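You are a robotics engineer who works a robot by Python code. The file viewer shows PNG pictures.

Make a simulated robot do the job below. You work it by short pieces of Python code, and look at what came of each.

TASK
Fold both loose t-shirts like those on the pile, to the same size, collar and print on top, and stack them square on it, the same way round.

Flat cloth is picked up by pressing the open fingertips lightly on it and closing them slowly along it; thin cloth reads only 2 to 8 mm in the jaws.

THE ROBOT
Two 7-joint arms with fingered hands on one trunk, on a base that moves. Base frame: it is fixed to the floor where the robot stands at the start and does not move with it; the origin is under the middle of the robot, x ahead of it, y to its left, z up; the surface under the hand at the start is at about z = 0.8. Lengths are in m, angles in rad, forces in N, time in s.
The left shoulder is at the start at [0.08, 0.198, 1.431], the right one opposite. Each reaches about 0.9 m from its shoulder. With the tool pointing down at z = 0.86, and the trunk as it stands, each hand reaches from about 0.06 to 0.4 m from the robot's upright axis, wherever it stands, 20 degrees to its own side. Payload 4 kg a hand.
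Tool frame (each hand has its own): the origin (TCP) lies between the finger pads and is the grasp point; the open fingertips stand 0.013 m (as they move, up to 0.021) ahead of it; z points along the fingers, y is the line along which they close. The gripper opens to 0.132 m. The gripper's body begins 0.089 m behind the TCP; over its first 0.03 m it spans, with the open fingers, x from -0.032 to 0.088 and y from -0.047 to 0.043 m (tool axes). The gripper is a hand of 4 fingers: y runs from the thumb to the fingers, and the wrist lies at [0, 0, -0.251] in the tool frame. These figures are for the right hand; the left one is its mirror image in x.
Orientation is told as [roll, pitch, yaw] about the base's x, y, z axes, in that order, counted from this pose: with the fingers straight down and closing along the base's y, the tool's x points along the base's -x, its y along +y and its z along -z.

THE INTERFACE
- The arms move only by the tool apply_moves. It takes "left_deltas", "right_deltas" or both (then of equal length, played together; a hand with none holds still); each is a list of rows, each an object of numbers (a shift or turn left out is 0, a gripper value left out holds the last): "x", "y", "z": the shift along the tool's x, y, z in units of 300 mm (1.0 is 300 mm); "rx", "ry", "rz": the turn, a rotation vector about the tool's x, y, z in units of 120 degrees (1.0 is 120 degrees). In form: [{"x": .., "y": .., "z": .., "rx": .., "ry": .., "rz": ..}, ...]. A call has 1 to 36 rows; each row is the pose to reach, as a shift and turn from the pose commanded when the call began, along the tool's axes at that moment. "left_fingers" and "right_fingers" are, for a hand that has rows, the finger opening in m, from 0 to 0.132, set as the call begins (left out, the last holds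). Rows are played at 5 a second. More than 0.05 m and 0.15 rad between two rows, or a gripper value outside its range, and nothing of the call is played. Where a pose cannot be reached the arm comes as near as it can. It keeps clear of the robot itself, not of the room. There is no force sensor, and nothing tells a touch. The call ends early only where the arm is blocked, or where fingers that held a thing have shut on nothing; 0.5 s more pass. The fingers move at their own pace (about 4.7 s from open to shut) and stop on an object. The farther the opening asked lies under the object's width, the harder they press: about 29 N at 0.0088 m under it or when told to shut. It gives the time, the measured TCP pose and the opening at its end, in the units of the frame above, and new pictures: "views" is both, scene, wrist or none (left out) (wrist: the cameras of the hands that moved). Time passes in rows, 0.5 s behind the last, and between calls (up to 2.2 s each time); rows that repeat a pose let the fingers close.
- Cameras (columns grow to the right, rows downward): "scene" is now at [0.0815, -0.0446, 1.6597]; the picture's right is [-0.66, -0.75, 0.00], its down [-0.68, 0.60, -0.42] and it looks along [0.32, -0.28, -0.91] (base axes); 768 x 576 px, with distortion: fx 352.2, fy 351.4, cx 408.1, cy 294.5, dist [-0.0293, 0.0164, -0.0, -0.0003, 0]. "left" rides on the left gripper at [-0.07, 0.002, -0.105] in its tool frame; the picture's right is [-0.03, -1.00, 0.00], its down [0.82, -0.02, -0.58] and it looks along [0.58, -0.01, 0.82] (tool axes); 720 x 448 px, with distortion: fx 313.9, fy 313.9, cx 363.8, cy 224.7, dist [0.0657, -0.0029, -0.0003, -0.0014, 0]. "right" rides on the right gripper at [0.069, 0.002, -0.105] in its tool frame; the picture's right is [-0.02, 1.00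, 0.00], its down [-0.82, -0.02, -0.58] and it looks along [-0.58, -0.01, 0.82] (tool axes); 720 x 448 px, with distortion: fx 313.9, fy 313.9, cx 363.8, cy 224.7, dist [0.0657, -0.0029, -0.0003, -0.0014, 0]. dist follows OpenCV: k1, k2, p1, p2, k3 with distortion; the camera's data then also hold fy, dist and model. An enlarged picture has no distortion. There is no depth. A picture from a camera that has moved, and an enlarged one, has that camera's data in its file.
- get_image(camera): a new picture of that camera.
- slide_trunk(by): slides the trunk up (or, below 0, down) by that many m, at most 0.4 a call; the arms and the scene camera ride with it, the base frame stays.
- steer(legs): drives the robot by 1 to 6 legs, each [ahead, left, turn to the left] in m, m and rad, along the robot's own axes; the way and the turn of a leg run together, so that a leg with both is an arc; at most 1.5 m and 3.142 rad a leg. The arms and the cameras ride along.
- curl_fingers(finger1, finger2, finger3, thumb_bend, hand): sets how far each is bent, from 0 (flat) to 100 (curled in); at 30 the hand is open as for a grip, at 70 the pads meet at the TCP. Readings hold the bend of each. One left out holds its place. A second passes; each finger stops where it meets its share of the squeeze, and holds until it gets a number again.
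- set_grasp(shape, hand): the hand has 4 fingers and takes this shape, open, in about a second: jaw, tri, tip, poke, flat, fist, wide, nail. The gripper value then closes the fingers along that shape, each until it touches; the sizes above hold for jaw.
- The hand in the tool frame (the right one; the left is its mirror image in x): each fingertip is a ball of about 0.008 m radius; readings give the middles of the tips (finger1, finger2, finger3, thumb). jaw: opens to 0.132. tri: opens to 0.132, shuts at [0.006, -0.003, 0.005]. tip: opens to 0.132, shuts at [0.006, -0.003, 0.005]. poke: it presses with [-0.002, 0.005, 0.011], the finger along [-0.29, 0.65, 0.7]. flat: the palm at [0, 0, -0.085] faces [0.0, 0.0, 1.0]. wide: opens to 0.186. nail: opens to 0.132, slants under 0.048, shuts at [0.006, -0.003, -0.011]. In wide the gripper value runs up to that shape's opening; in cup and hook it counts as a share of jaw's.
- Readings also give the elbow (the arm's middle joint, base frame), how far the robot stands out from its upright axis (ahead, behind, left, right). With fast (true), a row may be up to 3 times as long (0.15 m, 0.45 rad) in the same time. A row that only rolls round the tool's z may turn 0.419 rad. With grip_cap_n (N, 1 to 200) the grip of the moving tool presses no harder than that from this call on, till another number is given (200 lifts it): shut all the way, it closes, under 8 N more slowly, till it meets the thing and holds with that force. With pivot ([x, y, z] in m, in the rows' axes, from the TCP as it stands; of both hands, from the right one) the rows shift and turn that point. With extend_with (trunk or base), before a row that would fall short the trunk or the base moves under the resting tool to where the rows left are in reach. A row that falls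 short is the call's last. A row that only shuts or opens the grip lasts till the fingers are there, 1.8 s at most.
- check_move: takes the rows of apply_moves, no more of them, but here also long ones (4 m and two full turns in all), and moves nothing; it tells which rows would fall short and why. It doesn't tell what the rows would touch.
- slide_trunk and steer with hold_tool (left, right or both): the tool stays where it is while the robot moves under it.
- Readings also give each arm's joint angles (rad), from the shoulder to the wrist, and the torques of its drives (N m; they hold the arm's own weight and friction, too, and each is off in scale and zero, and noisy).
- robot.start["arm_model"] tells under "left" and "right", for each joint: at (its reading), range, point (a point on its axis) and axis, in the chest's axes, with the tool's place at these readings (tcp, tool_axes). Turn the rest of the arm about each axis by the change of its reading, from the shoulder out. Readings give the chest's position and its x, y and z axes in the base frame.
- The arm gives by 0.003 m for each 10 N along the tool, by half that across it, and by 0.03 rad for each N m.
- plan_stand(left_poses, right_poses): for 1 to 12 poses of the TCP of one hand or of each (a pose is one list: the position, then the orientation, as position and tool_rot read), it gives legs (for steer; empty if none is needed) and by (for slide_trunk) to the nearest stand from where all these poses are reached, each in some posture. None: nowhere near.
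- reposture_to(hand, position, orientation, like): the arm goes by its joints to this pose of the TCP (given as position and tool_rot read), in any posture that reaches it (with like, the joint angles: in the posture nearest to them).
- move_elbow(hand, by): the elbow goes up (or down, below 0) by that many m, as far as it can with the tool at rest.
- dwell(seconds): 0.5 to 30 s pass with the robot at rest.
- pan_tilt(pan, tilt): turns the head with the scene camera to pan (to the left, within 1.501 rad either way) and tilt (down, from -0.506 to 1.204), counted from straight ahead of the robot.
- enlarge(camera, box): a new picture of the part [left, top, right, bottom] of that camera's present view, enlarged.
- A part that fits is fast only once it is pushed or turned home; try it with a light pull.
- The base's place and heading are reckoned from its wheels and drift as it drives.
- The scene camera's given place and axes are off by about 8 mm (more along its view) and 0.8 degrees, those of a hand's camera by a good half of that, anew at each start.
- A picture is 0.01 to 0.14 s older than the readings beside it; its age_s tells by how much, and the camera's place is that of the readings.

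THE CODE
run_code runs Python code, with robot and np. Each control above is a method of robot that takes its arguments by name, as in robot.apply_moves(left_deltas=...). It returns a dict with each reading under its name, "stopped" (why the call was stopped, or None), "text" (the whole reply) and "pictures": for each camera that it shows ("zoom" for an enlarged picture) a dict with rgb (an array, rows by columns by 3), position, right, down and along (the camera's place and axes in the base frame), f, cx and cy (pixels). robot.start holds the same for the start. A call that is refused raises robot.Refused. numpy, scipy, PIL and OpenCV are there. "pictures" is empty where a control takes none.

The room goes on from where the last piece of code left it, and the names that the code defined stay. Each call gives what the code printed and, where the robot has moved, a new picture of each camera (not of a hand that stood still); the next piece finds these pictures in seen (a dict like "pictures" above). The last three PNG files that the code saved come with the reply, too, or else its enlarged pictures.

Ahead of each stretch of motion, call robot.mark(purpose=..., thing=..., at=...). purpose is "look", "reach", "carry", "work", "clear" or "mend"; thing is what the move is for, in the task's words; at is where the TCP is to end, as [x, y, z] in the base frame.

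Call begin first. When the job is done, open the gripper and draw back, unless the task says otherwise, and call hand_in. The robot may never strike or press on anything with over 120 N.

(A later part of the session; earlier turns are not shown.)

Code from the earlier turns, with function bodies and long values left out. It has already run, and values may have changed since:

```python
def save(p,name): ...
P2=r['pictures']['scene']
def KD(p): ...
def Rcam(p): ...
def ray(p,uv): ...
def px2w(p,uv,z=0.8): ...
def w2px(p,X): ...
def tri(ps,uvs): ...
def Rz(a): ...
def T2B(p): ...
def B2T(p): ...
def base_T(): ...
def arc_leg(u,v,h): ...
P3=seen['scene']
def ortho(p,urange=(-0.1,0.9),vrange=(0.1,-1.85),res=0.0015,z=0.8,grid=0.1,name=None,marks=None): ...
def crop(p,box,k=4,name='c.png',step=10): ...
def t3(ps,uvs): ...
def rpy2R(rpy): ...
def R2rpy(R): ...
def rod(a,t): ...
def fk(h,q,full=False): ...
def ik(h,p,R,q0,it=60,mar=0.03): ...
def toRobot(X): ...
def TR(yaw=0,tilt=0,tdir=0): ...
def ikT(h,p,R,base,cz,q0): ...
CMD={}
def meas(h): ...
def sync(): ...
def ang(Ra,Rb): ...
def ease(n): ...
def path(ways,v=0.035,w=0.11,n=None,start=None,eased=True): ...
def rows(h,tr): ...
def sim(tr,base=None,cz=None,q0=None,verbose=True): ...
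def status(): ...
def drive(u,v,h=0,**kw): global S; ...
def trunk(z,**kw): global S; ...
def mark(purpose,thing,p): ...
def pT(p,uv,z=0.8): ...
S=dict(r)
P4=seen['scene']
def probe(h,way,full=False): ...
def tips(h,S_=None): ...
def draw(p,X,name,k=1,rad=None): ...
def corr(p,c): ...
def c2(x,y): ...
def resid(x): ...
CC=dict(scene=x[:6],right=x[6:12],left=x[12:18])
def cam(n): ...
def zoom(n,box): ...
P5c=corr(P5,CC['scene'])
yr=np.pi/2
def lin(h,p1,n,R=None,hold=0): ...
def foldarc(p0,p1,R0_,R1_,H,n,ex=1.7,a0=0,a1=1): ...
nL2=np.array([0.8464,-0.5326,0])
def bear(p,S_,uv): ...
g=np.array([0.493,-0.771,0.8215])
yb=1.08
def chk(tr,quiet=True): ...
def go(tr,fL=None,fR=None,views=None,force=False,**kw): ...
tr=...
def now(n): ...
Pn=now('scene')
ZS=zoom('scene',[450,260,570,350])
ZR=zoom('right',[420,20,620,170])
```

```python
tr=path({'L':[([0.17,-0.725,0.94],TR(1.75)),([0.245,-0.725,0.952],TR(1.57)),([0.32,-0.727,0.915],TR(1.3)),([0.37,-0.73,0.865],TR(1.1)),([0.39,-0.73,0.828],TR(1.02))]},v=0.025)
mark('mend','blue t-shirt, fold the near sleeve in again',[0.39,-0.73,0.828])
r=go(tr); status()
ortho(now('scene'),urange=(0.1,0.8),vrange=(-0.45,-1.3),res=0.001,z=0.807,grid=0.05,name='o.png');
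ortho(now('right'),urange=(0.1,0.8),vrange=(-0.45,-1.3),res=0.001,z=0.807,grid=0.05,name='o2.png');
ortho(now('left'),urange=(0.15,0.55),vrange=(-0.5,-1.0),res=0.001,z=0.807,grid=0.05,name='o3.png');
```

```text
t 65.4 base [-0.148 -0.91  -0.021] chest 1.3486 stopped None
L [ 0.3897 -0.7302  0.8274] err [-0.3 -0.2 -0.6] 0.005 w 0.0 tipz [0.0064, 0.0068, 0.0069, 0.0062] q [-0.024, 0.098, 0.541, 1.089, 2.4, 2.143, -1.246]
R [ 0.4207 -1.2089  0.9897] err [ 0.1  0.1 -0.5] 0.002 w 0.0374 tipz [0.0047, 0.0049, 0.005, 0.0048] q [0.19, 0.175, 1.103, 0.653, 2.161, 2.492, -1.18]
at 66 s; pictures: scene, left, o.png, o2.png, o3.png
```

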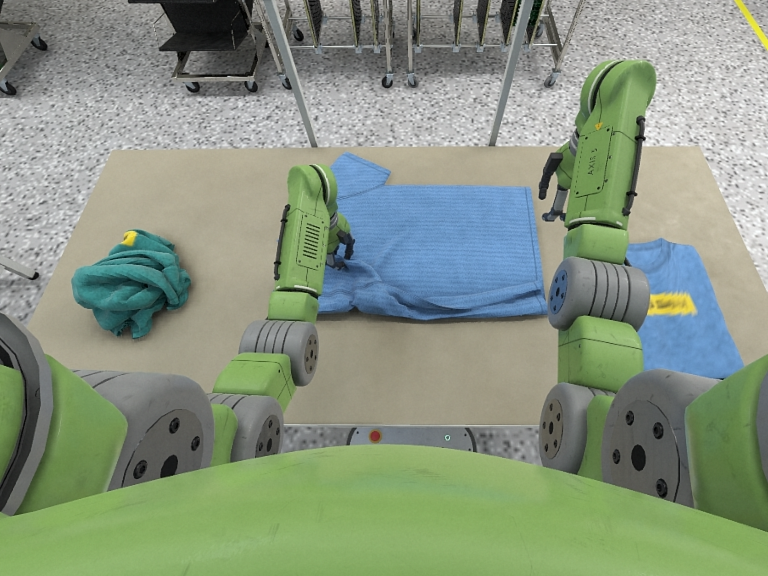

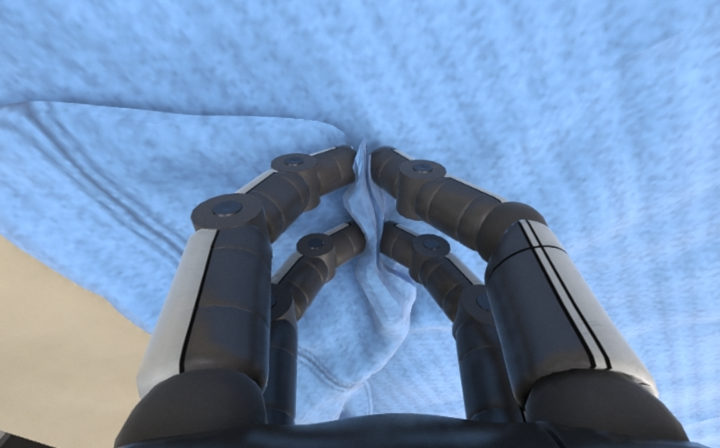

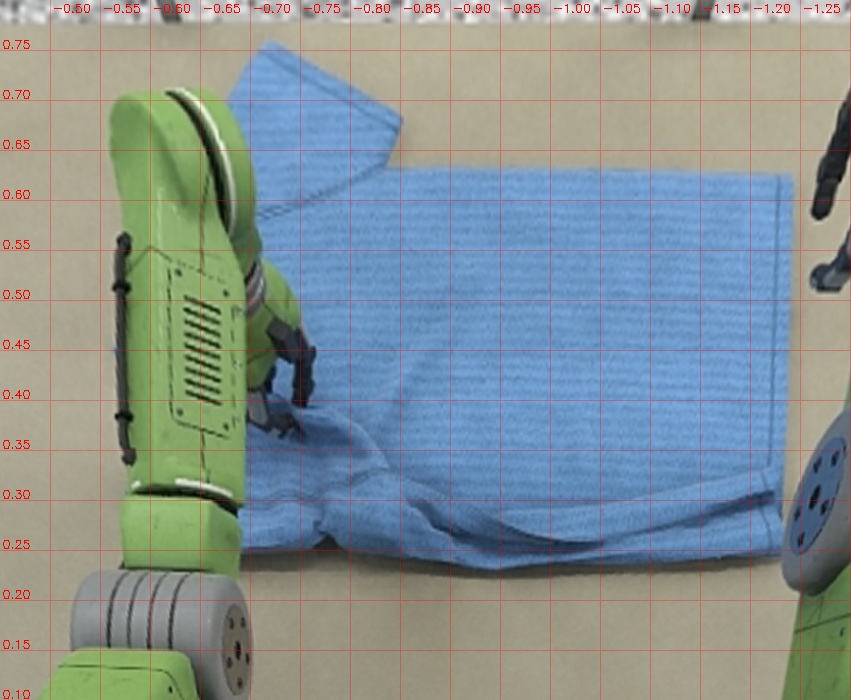

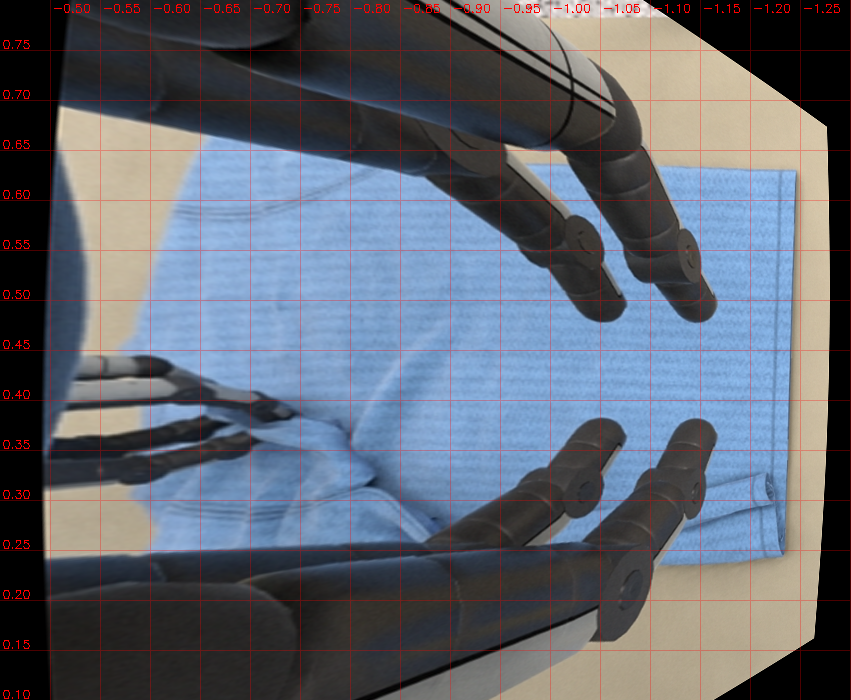

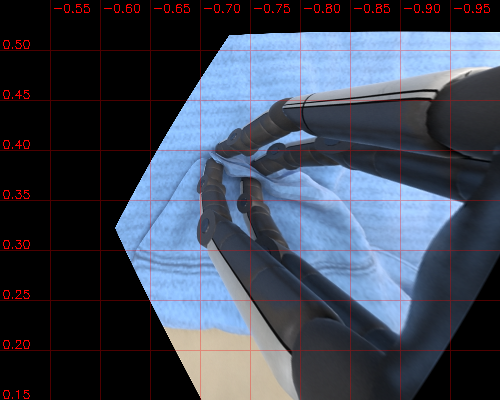

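```python
print(t3([ZS,ZR],[[597,190],[330,160]]),t3([ZS,ZR],[[563,133],[220,198]]),t3([ZS,ZR],[[622,345],[529,124]]))
g=np.array([0.300,-1.195,0.8245]); yb=np.pi/2+0.15
tr=path({'R':[(g+[0.01,0,0.04],TR(yb)),(g,TR(yb))]},v=0.028)
mark('mend','blue t-shirt, near hem corner',g)
r=go(tr,fR=0.046); status()
```

```text
(array([ 0.3012, -1.2271,  0.8195]), [[0.6, 0.1], [-0.6, 0.7]]) (array([ 0.3272, -1.2185,  0.8162]), [[-1.9, -1.4], [2.3, -2.6]]) (array([ 0.2441, -1.2322,  0.8068]), [[1.3, 0.3], [-1.4, 1.6]])
t 67.5 base [-0.148 -0.91  -0.021] chest 1.3486 stopped None
L [ 0.389  -0.7303  0.8275] err [-1.  -0.3 -0.5] 0.004 w 0.0 tipz [0.0064, 0.0068, 0.0069, 0.0062] q [-0.026, 0.096, 0.541, 1.091, 2.403, 2.138, -1.244]
R [ 0.2993 -1.1955  0.8244] err [-0.7 -0.5 -0.1] 0.005 w 0.0462 tipz [0.0048, 0.0047, 0.0053, 0.0052] q [0.22, -0.335, 0.958, 1.072, 2.429, 2.089, -1.101]
at 68 s; pictures: scene, right
```

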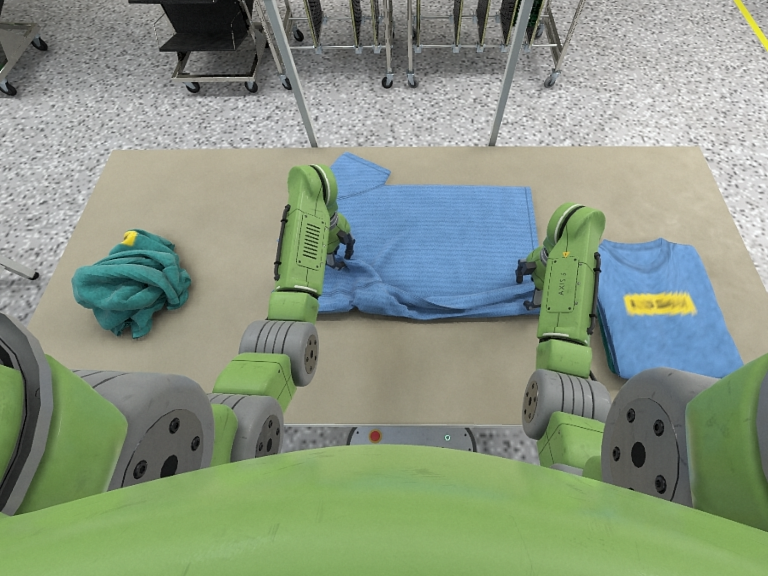

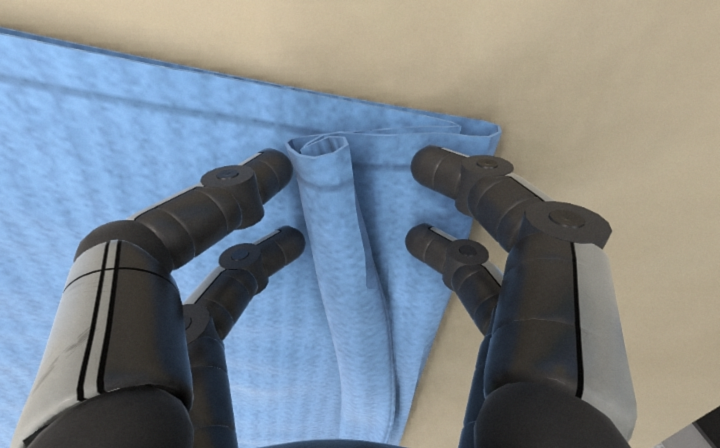

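```python
dd=np.array([np.cos(0.15),np.sin(0.15),0])
mark('mend','blue t-shirt, near side',[0.235,-0.705,0.965])
r=go({'R':lin('R',g+0.016*dd+[0,0,-0.002],7,hold=1)},fR=0.0); print(S['right_fingertips'])
tr=path({'L':[([0.36,-0.722,0.88],TR(1.15)),([0.30,-0.712,0.94],TR(1.35)),([0.235,-0.705,0.965],TR(1.57))],
         'R':[([0.305,-1.196,0.845],TR(1.68)),([0.275,-1.20,0.872],TR(1.62)),([0.238,-1.203,0.885],TR(1.57))]},v=0.025)
r=go(tr); status()
ortho(now('scene'),urange=(0.1,0.8),vrange=(-0.45,-1.3),res=0.001,z=0.803,grid=0.05,name='o.png');
```

```text
[[0.0172, 0.0138, 0.0077], [-0.0181, 0.0113, 0.0057], [-0.019, -0.007, 0.0063], [0.0185, -0.005, 0.0076]]
t 72.2 base [-0.148 -0.91  -0.021] chest 1.3486 stopped None
L [ 0.2345 -0.7045  0.9644] err [-0.5  0.5 -0.6] 0.003 w 0.0 tipz [0.0064, 0.0068, 0.0059, 0.0056] q [0.04, -0.721, 1.306, 1.484, 1.829, 2.882, -1.34]
R [ 0.2373 -1.2034  0.8853] err [-0.7 -0.4  0.3] 0.006 w 0.0 tipz [0.0067, 0.0058, 0.0071, 0.0055] q [0.29, -0.641, 1.192, 1.292, 2.279, 2.332, -1.173]
at 72 s; pictures: scene, right, left, o.png
```

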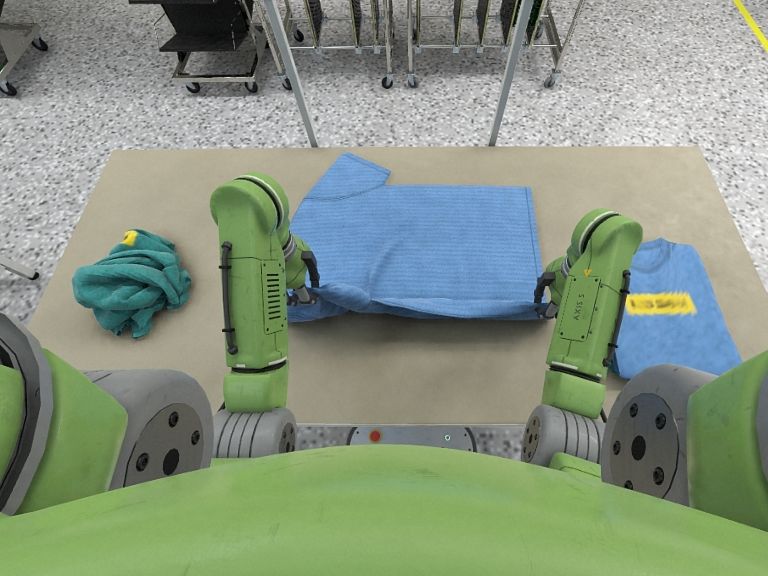

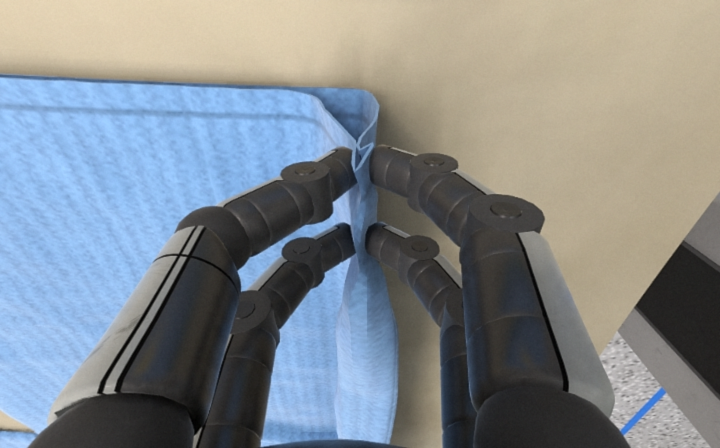

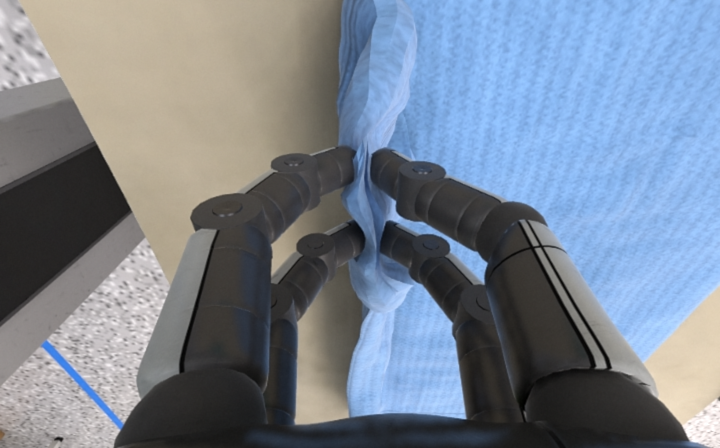

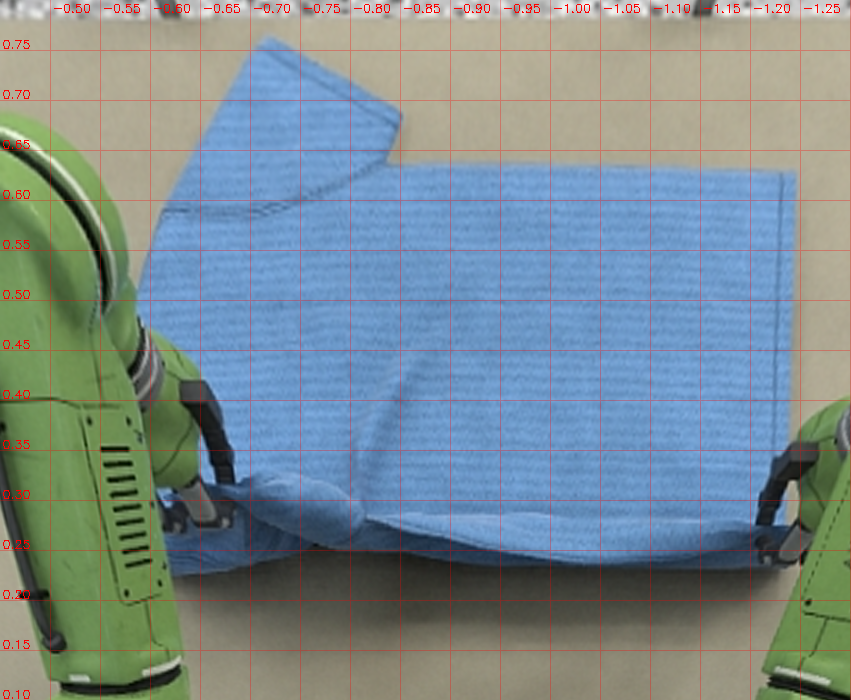

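```python
A={'L':(np.array([0.06,-0.700,0.822]),np.array([0.412,-0.700,0.827]),TR(np.pi-1.02),TR(1.02),0.141),
   'R':(np.array([0.16,-1.208,0.82]),np.array([0.316,-1.208,0.825]),TR(yr),TR(yr),0.063)}
tr={h:foldarc(*A[h],11,a0=0.5,ex=1.85) for h in 'LR'}
mark('mend','blue t-shirt, fold the near side in',A['L'][1])
r=go(tr); status()
ortho(now('scene'),urange=(0.1,0.8),vrange=(-0.45,-1.3),res=0.001,z=0.807,grid=0.05,name='o.png');
ortho(now('left'),urange=(0.15,0.55),vrange=(-0.5,-1.0),res=0.001,z=0.807,grid=0.05,name='o3.png');
```

```text
t 75.1 base [-0.148 -0.91  -0.021] chest 1.3526 stopped None
L [ 0.4117 -0.7005  0.8266] err [-0.3 -0.5 -0.4] 0.006 w 0.0 tipz [0.0064, 0.0068, 0.0059, 0.0056] q [0.042, 0.171, 0.559, 0.939, 2.459, 2.047, -1.264]
R [ 0.3154 -1.2081  0.8244] err [-0.6 -0.1 -0.6] 0.005 w 0.0 tipz [0.0067, 0.0058, 0.0071, 0.0055] q [0.243, -0.239, 0.888, 1.038, 2.436, 2.075, -0.967]
at 76 s; pictures: scene, right, left, o.png, o3.png
```

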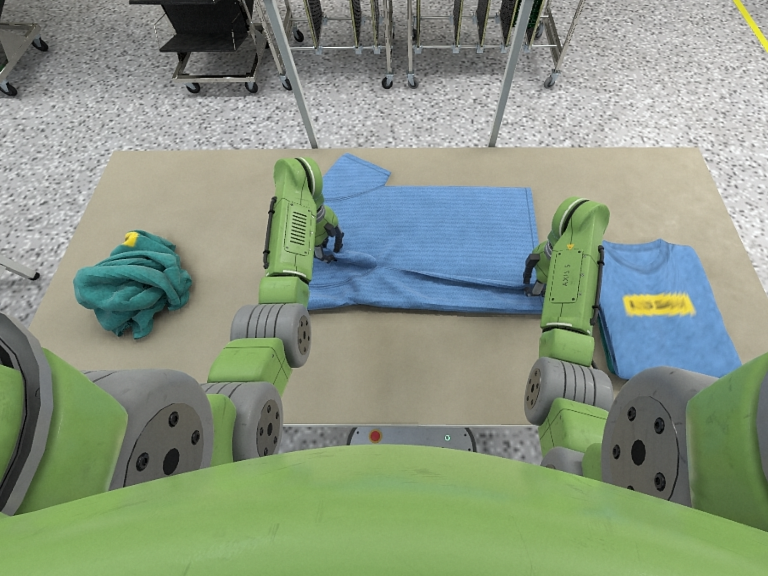

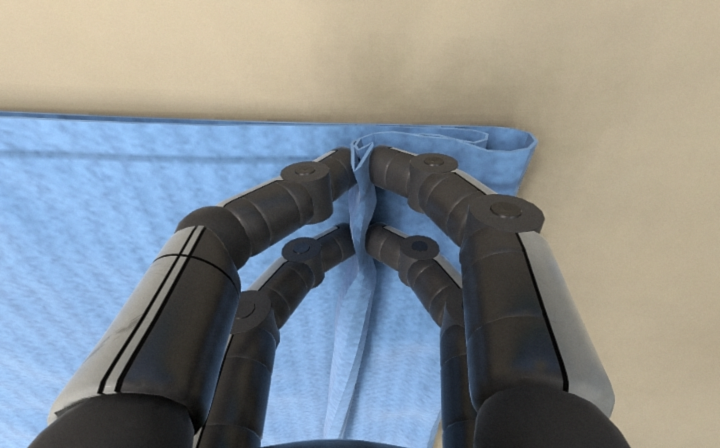

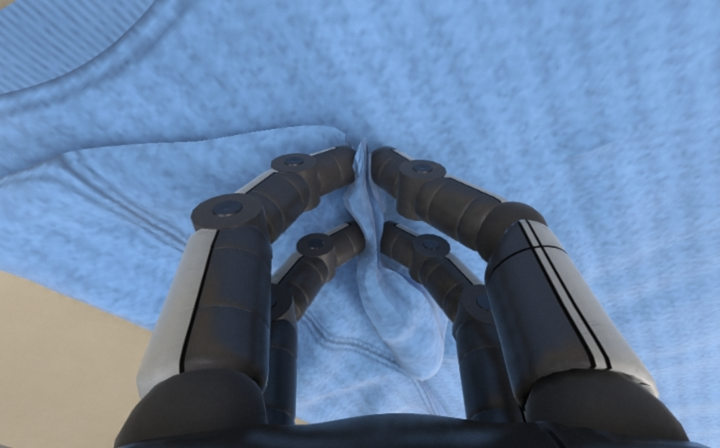

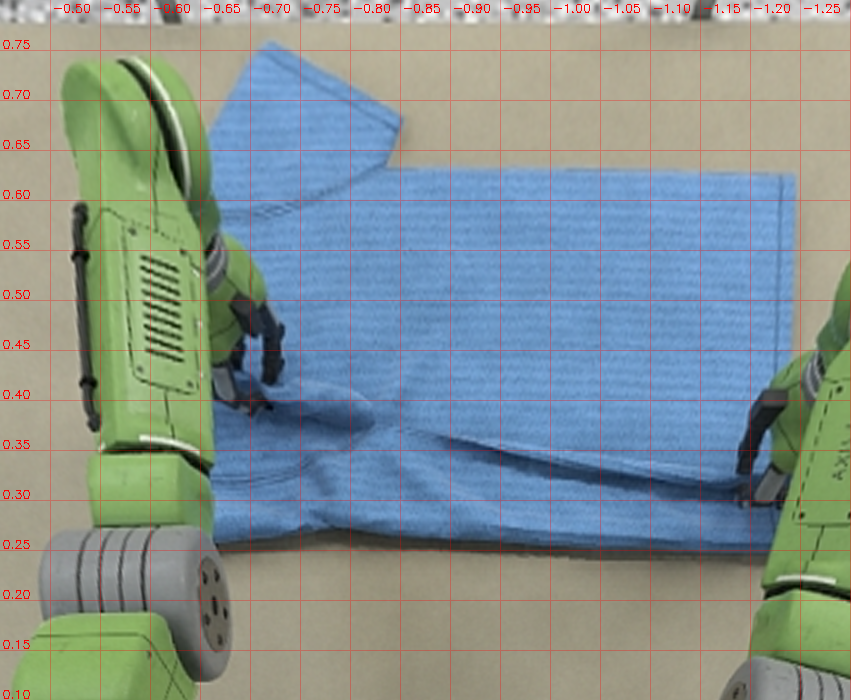

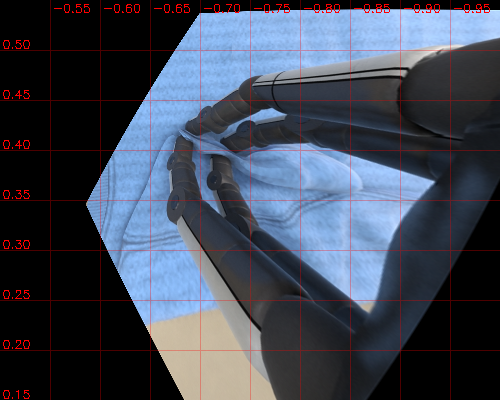

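```python
mark('clear','blue t-shirt',[0.47,-0.76,0.98])
tr={'L':lin('L',CMD['L'][0]+0.016*nL2+[0,0,0.003],6),'R':lin('R',CMD['R'][0]+[0.016,0,0.003],6)}
t2=path({'L':[(tr['L'][-1][0]+0.008*nL2+[0,0,0.035],TR(1.02)),([0.50,-0.76,0.98],TR(1.03))],'R':[(tr['R'][-1][0]+[0.012,0,0.035],TR(yr)),([0.44,-1.21,0.98],TR(yr))]},start={h:tr[h][-1] for h in 'LR'},v=0.03)
tr={h:tr[h]+t2[h] for h in 'LR'}
r=go(tr,fL=0.036,fR=0.036)
P6=now('scene')
mark('reach','blue t-shirt, far cuff and hem corner',[0.66,-0.76,0.98])
drive(0.005,-0.92,0.0); status()
P7=now('scene')
ortho(P6,urange=(0.1,0.8),vrange=(-0.45,-1.3),res=0.001,z=0.805,grid=0.05,name='o.png');
ortho(P7,urange=(0.1,0.8),vrange=(-0.45,-1.3),res=0.001,z=0.805,grid=0.05,name='o2.png');
```

```text
t 81.6 base [ 0.007 -0.914 -0.002] chest 1.3525 stopped None
L [ 0.6531 -0.7568  0.9793] err [0. 0. 0.] 0.000 w 0.0372 tipz [0.0053, 0.0053, 0.0057, 0.0044] q [-0.068, 0.56, 0.628, 0.67, 2.269, 2.353, -1.333]
R [ 0.6011 -1.2065  0.979 ] err [0. 0. 0.] 0.000 w 0.0356 tipz [0.0051, 0.0054, 0.005, 0.0048] q [0.182, 0.269, 0.972, 0.651, 2.217, 2.421, -1.127]
at 82 s; pictures: scene, right, left, o.png, o2.png
```

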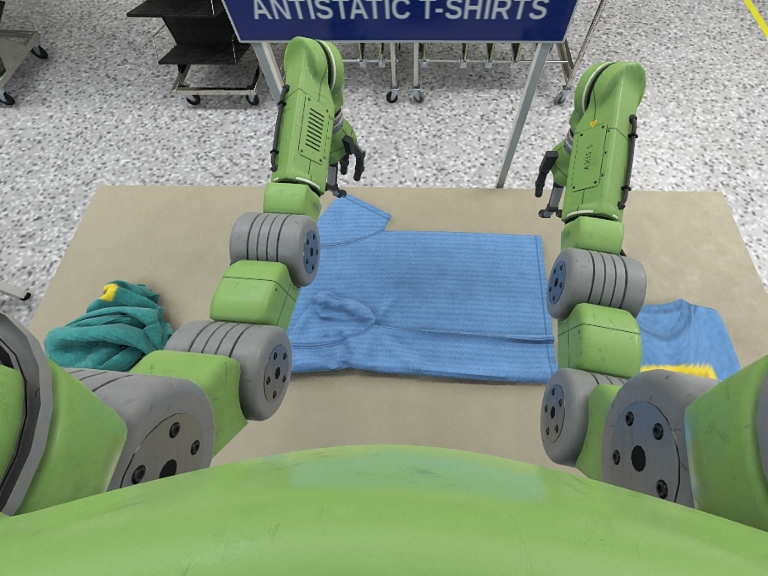

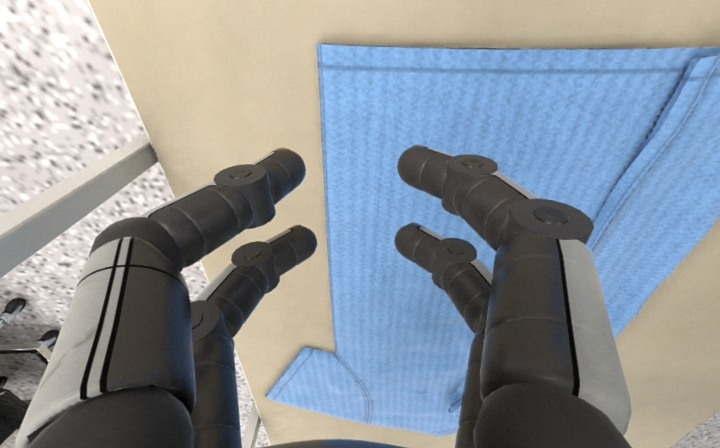

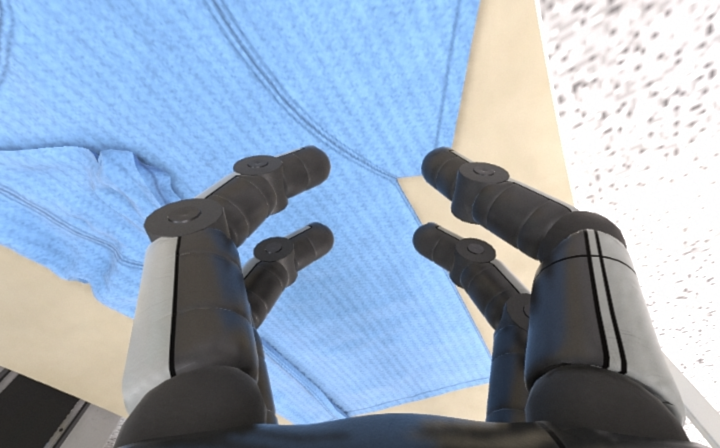

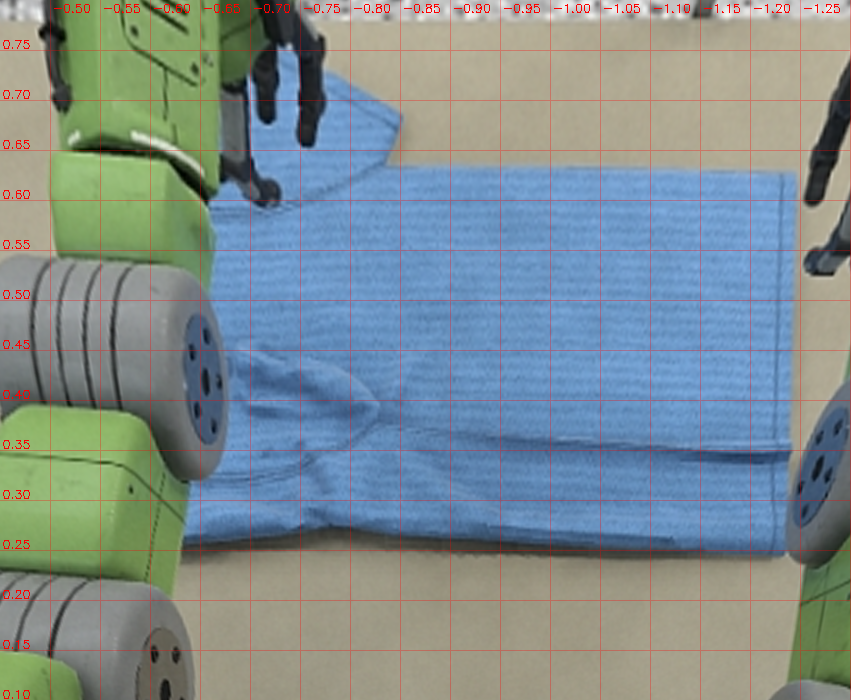

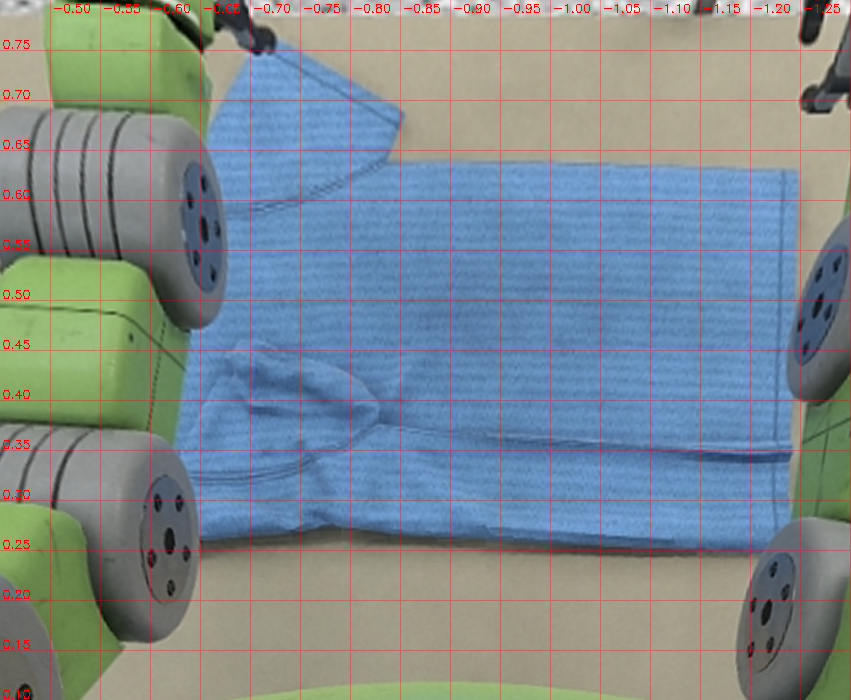

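```python
P3c=corr(P3,CC['scene']);P2c=corr(P2,CC['scene']);P4c=corr(P4,CC['scene'])
print('sign BL',t3([P3c,P5c,P2c,P7],[[99,119],[265,35],[100,246],[241,42]]))
print('sign BR',t3([P3c,P5c,P2c,P7],[[341,93],[535,31],[309,161],[563,42]]))
print('sign TL',t3([P3c,P2c],[[66,72],[68,206]]),'TR',t3([P3c,P2c],[[335,47],[303,127]]))
Rn=now('right');Ln=now('left')
print('hem far',pT(Rn,[[318,43],[336,352],[303,346],[265,396]],0.803))
print('left',pT(Ln,[[397,178],[480,0],[456,140]],0.803))
Zs=zoom('scene',[300,170,420,260]); save(Zs,'z1.png')
print('scene',pT(P7,[[391,215],[386,231],[542,236]],0.803))
```

```text
sign BL (array([ 0.7887, -0.5905,  1.1894]), [[0.5, 0.1], [1.1, -0.1], [0.1, 0.2], [-1.8, -0.2]])
sign BR (array([ 0.7888, -1.1831,  1.1889]), [[0.1, -1.0], [-0.9, 2.0], [-0.5, -0.9], [0.3, 1.2]])
sign TL (array([ 0.8011, -0.5908,  1.2898]), [[-0.1, -0.2], [0.2, 0.2]]) TR (array([ 0.7865, -1.1861,  1.2924]), [[0.1, 0.9], [-0.2, -0.6]])
hem far [[ 0.6326 -1.249   0.803 ]
 [ 0.6394 -0.8384  0.803 ]
 [ 0.6881 -0.854   0.803 ]
 [ 0.7679 -0.7131  0.803 ]]
left [[ 0.6425 -0.8363  0.803 ]
 [ 0.755  -0.7386  0.803 ]
 [ 0.7066 -0.8281  0.803 ]]
scene [[ 0.6892 -0.8538  0.803 ]
 [ 0.6376 -0.8428  0.803 ]
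 [ 0.6292 -1.252   0.803 ]]
at 82 s; pictures: z1.png
```

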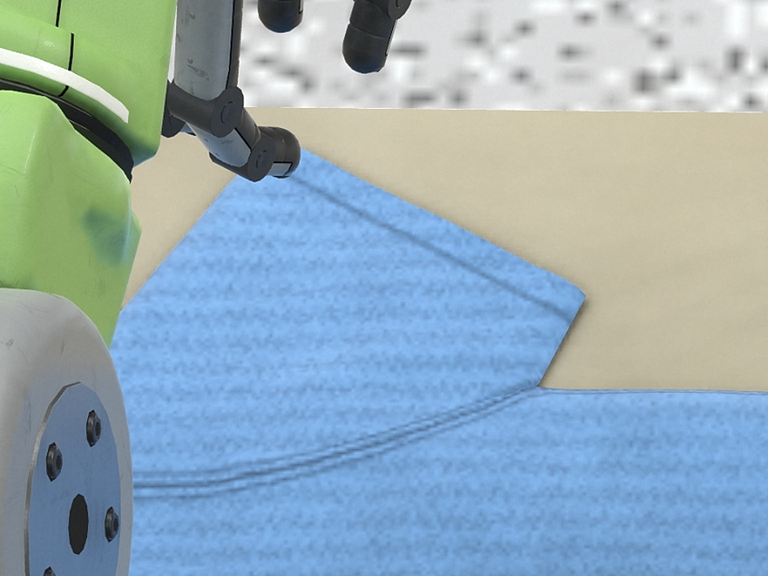

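```python
nL=np.array([-0.869,0.495,0]); nR=np.array([-1.,0,0]); yl=1.053
gL=np.array([0.767,-0.716,0.813])+0.092*np.array([-0.495,-0.869,0])+0.019*nL; gR=np.array([0.632,-1.219,0.813])+0.020*nR
print(gL,gR)
for cz in (1.27,1.25,1.23):
    st={h:(CMD[h][0]+[0,0,cz-S['chest position'][2]],CMD[h][1]) for h in 'LR'}
    t1=path({'L':[(gL+[-0.005,0,0.025],TR(yl)),(gL,TR(yl))],'R':[(gR+[0,0,0.025],TR(yr)),(gR,TR(yr))]},start=st,v=0.02)
    A={'L':(gL+0.011*nL,np.array([0.365,gL[1]+0.005,0.832]),TR(yl),TR(np.pi-yl,0.5,0),0.14),'R':(gR+0.011*nR,np.array([0.45,-1.222,0.825]),TR(yr),TR(yr,0.35,0),0.06)}
    t={h:t1[h]+foldarc(*A[h],20,ex=1.8) for h in 'LR'}
    print(cz); sim(t,None,cz)
```

```text
[ 0.7049 -0.7865  0.813 ] [ 0.612 -1.219  0.813]
1.27
L maxerr 0.3211 at 22/26 dq 0.25 zmin 0.90 [-0.68  1.23 -0.42  0.06  2.17  1.43  1.23]
R maxerr 0.0003 at 10/26 dq 0.09 zmin 0.99 [ 0.38 -0.58  0.95  1.57  2.63  1.96 -1.  ]
1.25
L maxerr 0.3278 at 22/25 dq 0.30 zmin 0.92 [-0.64  1.3  -0.42  0.06  2.21  1.51  1.09]
R maxerr 0.0003 at 9/25 dq 0.09 zmin 0.97 [ 0.38 -0.59  1.    1.57  2.59  2.04 -1.03]
1.23
L maxerr 0.0002 at 3/25 dq 0.26 zmin 0.91 [-0.39 -0.53  0.21  2.47  2.25  2.08  0.14]
R maxerr 0.0003 at 3/25 dq 0.09 zmin 0.96 [ 0.38 -0.61  1.06  1.57  2.55  2.11 -1.06]
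at 82 s; pictures: none, as the robot has not moved
```

```python
gL=np.array([0.767,-0.716,0.813])+0.098*np.array([-0.495,-0.869,0])+0.019*nL
mark('reach','blue t-shirt, far cuff and hem corner',gL)
trunk(1.232); status()
t1=path({'L':[(gL+[-0.008,0.004,0.025],TR(yl)),(gL,TR(yl))],'R':[(gR+[0,0,0.025],TR(yr)),(gR,TR(yr))]},v=0.015)
A={'L':(gL+0.011*nL,np.array([0.368,gL[1]+0.005,0.830]),TR(yl),TR(np.pi-yl,0.3,0),0.135),'R':(gR+0.011*nR,np.array([0.45,-1.222,0.825]),TR(yr),TR(yr,0.3,0),0.06)}
t={h:t1[h]+foldarc(*A[h],20,ex=1.8) for h in 'LR'}
if chk(t,False):
    r=go(t1,fL=0.028,fR=0.028); status()
```

```text
t 83.6 base [ 0.007 -0.915 -0.002] chest 1.2324 stopped None
L [ 0.6515 -0.7563  0.8599] err [0. 0. 0.] 0.000 w 0.0372 tipz [0.0053, 0.0053, 0.0057, 0.0044] q [-0.066, 0.565, 0.616, 0.681, 2.267, 2.356, -1.337]
R [ 0.6001 -1.2063  0.8606] err [0. 0. 0.] 0.000 w 0.0356 tipz [0.0051, 0.0054, 0.005, 0.0048] q [0.182, 0.276, 0.96, 0.661, 2.211, 2.428, -1.133]
every row is in reach
t 85.3 base [ 0.007 -0.914 -0.002] chest 1.2327 stopped None
L [ 0.7025 -0.7923  0.8159] err [ 0.5 -0.5  2.9] 0.004 w 0.0278 tipz [0.0056, 0.0054, 0.0044, 0.0052] q [-0.122, 1.077, 0.045, 0.422, 2.545, 1.873, -0.991]
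R [ 0.6118 -1.2193  0.8157] err [-0.2 -0.3  2.7] 0.005 w 0.0284 tipz [0.0062, 0.0051, 0.0052, 0.0048] q [0.202, 0.368, 0.752, 0.672, 2.335, 2.248, -1.012]
at 85 s; pictures: scene, right, left
```

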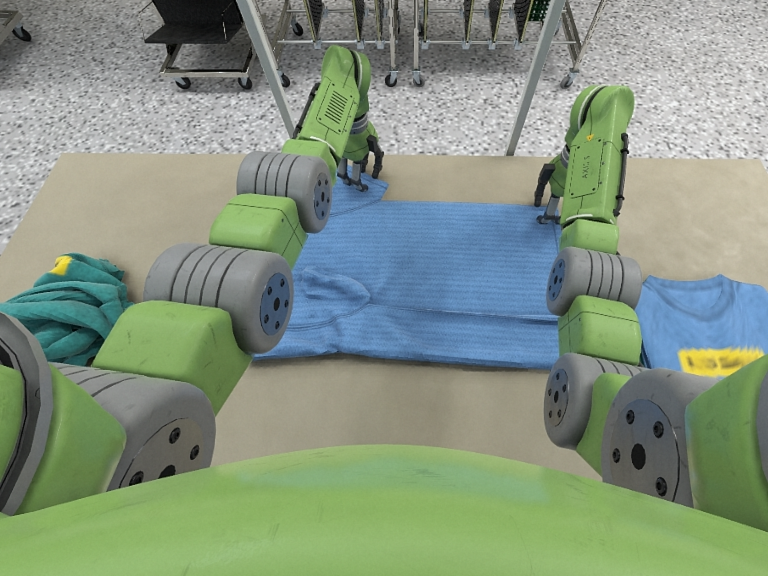

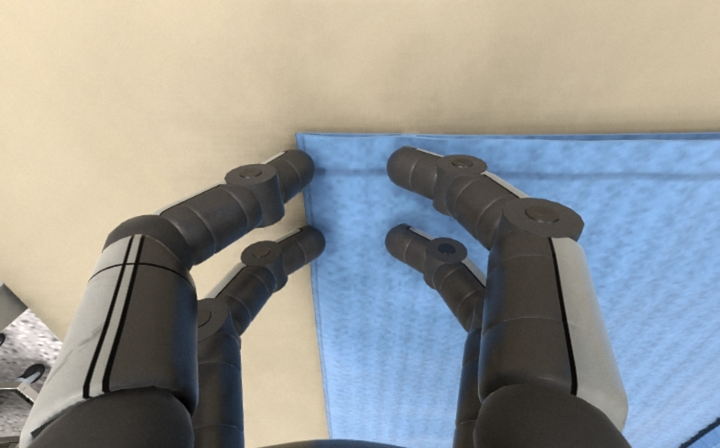

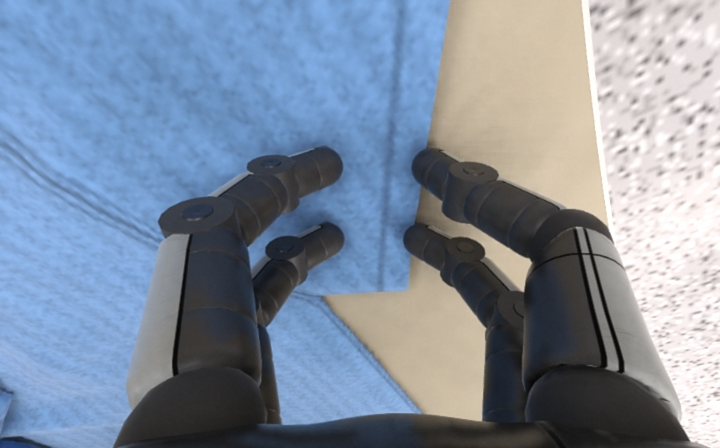

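```python
mark('work','blue t-shirt, fold the far side in',A['L'][1])
r=go({'L':lin('L',gL+0.011*nL+[0,0,0.0005],5,hold=1),'R':lin('R',gR+0.011*nR+[0,0,0.0005],5,hold=1)},fL=0.0,fR=0.0)
print(S['left_fingertips'],S['right_fingertips'])
A={'L':(CMD['L'][0].copy(),np.array([0.368,-0.785,0.830]),TR(yl),TR(np.pi-yl,0.3,0),0.135),'R':(CMD['R'][0].copy(),np.array([0.452,-1.222,0.825]),TR(yr),TR(yr,0.3,0),0.06)}
tr={h:foldarc(*A[h],10,a1=0.5,ex=1.8) for h in 'LR'}
r=go(tr); status()
```

```text
[[-0.0185, 0.0088, 0.0054], [0.0179, 0.0094, 0.0062], [0.0183, -0.0071, 0.0073], [-0.0176, -0.0068, 0.0068]] [[0.0177, 0.009, 0.0068], [-0.0178, 0.0084, 0.0063], [-0.0182, -0.0082, 0.0064], [0.0178, -0.0072, 0.0064]]
t 90.7 base [ 0.007 -0.915 -0.002] chest 1.2324 stopped None
L [ 0.5301 -0.7869  0.9564] err [-0.1 -1.2 -0.3] 0.001 w 0.0 tipz [0.0054, 0.0062, 0.0073, 0.0065] q [-0.145, -0.168, 1.426, 0.965, 1.848, 2.882, -1.162]
R [ 0.5256 -1.2222  0.8783] err [-0.9 -1.7 -0.9] 0.004 w 0.0 tipz [0.0048, 0.0063, 0.0056, 0.0047] q [0.267, -0.206, 1.243, 1.033, 2.201, 2.496, -1.227]
at 91 s; pictures: scene, right, left
```

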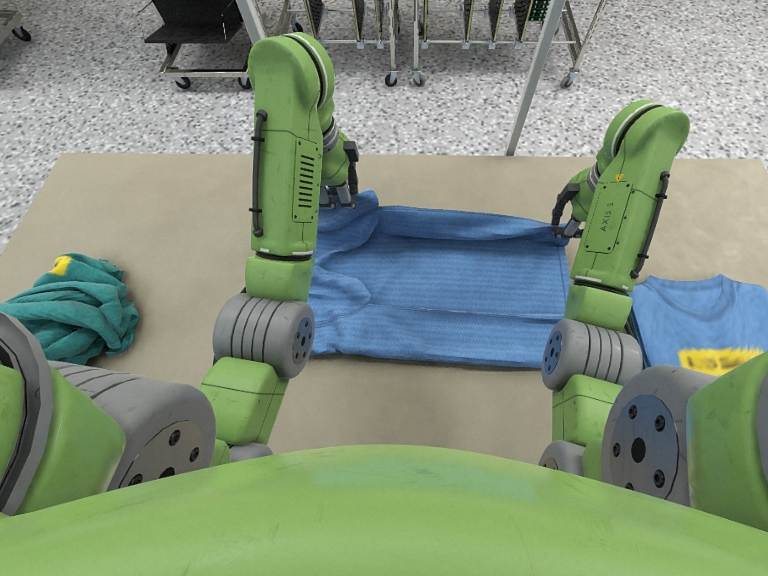

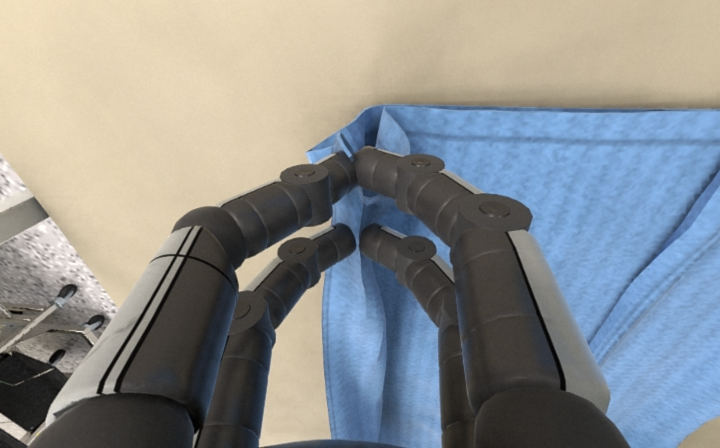

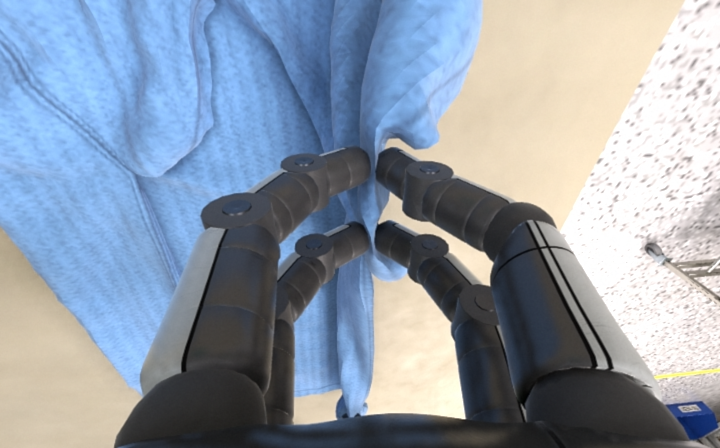

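```python
tr={h:foldarc(*A[h],10,a0=0.5,ex=1.8) for h in 'LR'}
r=go(tr); status()
ortho(now('scene'),urange=(0.1,0.7),vrange=(-0.45,-1.3),res=0.001,z=0.81,grid=0.05,name='o.png');
ortho(now('right'),urange=(0.2,0.6),vrange=(-0.9,-1.3),res=0.001,z=0.807,grid=0.05,name='o3.png');
```

```text
t 96.7 base [ 0.007 -0.915 -0.002] chest 1.23 stopped None
L [ 0.3688 -0.786   0.8299] err [ 0.8 -1.  -0.1] 0.005 w 0.0 tipz [0.0054, 0.0052, 0.0073, 0.0062] q [-0.318, -0.822, 0.955, 1.946, 2.238, 2.251, -0.014]
R [ 0.4514 -1.2236  0.8242] err [-0.6 -1.6 -0.8] 0.003 w 0.0 tipz [0.0048, 0.0064, 0.0056, 0.0047] q [0.365, -0.585, 1.091, 1.527, 2.482, 2.182, -1.093]
at 98 s; pictures: scene, right, left, o.png, o3.png
```

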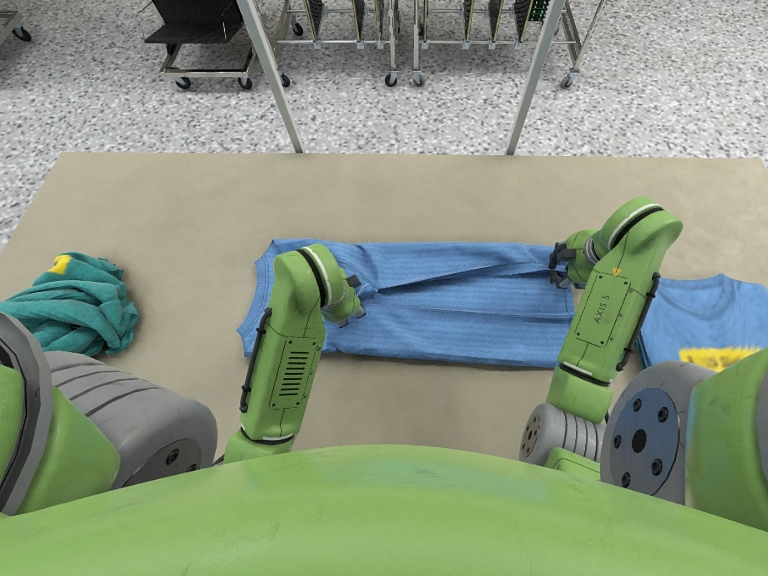

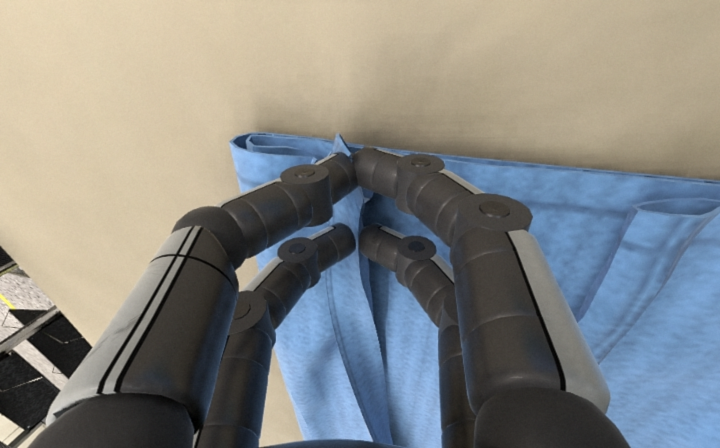

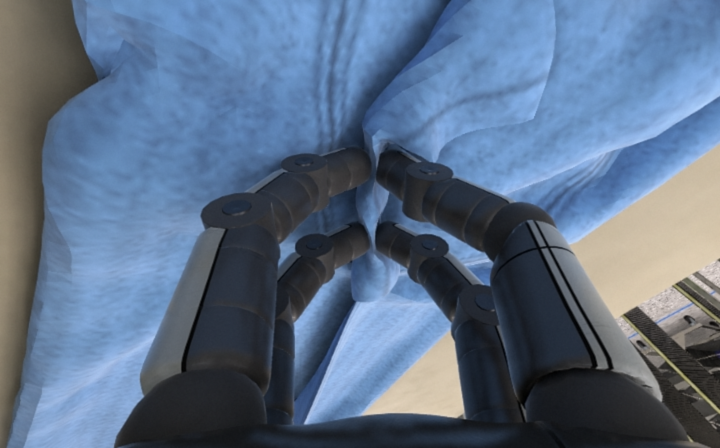

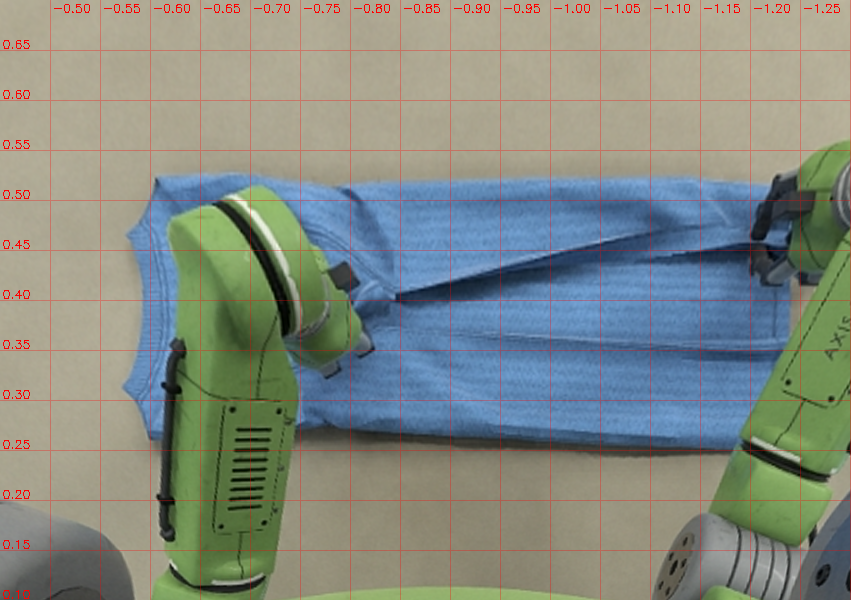

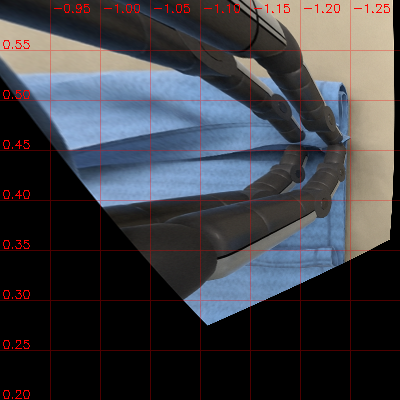

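```python
nL3=np.array([-0.869,-0.495,0])
mark('clear','blue t-shirt',[0.36,-0.78,0.88])
tr={'L':lin('L',CMD['L'][0]+0.014*nL3+[0,0,0.004],6),'R':lin('R',CMD['R'][0]+[-0.017,0,0.003],6)}
t2=path({'L':[(tr['L'][-1][0]+[0,0,0.055],CMD['L'][1])],'R':[(tr['R'][-1][0]+[-0.012,0,0.06],CMD['R'][1])]},start={h:tr[h][-1] for h in 'LR'},v=0.02)
tr={h:tr[h]+t2[h] for h in 'LR'}
r=go(tr,fL=0.036,fR=0.036)
trunk(1.425); status()
P8=now('scene')
ortho(P8,urange=(0.1,0.7),vrange=(-0.45,-1.3),res=0.001,z=0.81,grid=0.05,name='o.png');
```

```text
t 103.9 base [ 0.007 -0.915 -0.002] chest 1.4243 stopped None
L [ 0.3569 -0.7938  1.0833] err [0. 0. 0.] 0.000 w 0.0368 tipz [0.0051, 0.0053, 0.0048, 0.0058] q [-0.37, -0.944, 1.206, 1.939, 2.054, 2.485, -0.143]
R [ 0.4228 -1.2234  1.0804] err [0. 0. 0.] 0.000 w 0.0368 tipz [0.0053, 0.005, 0.0051, 0.0048] q [0.4, -0.74, 1.325, 1.58, 2.344, 2.41, -1.26]
at 104 s; pictures: scene, right, left, o.png
```

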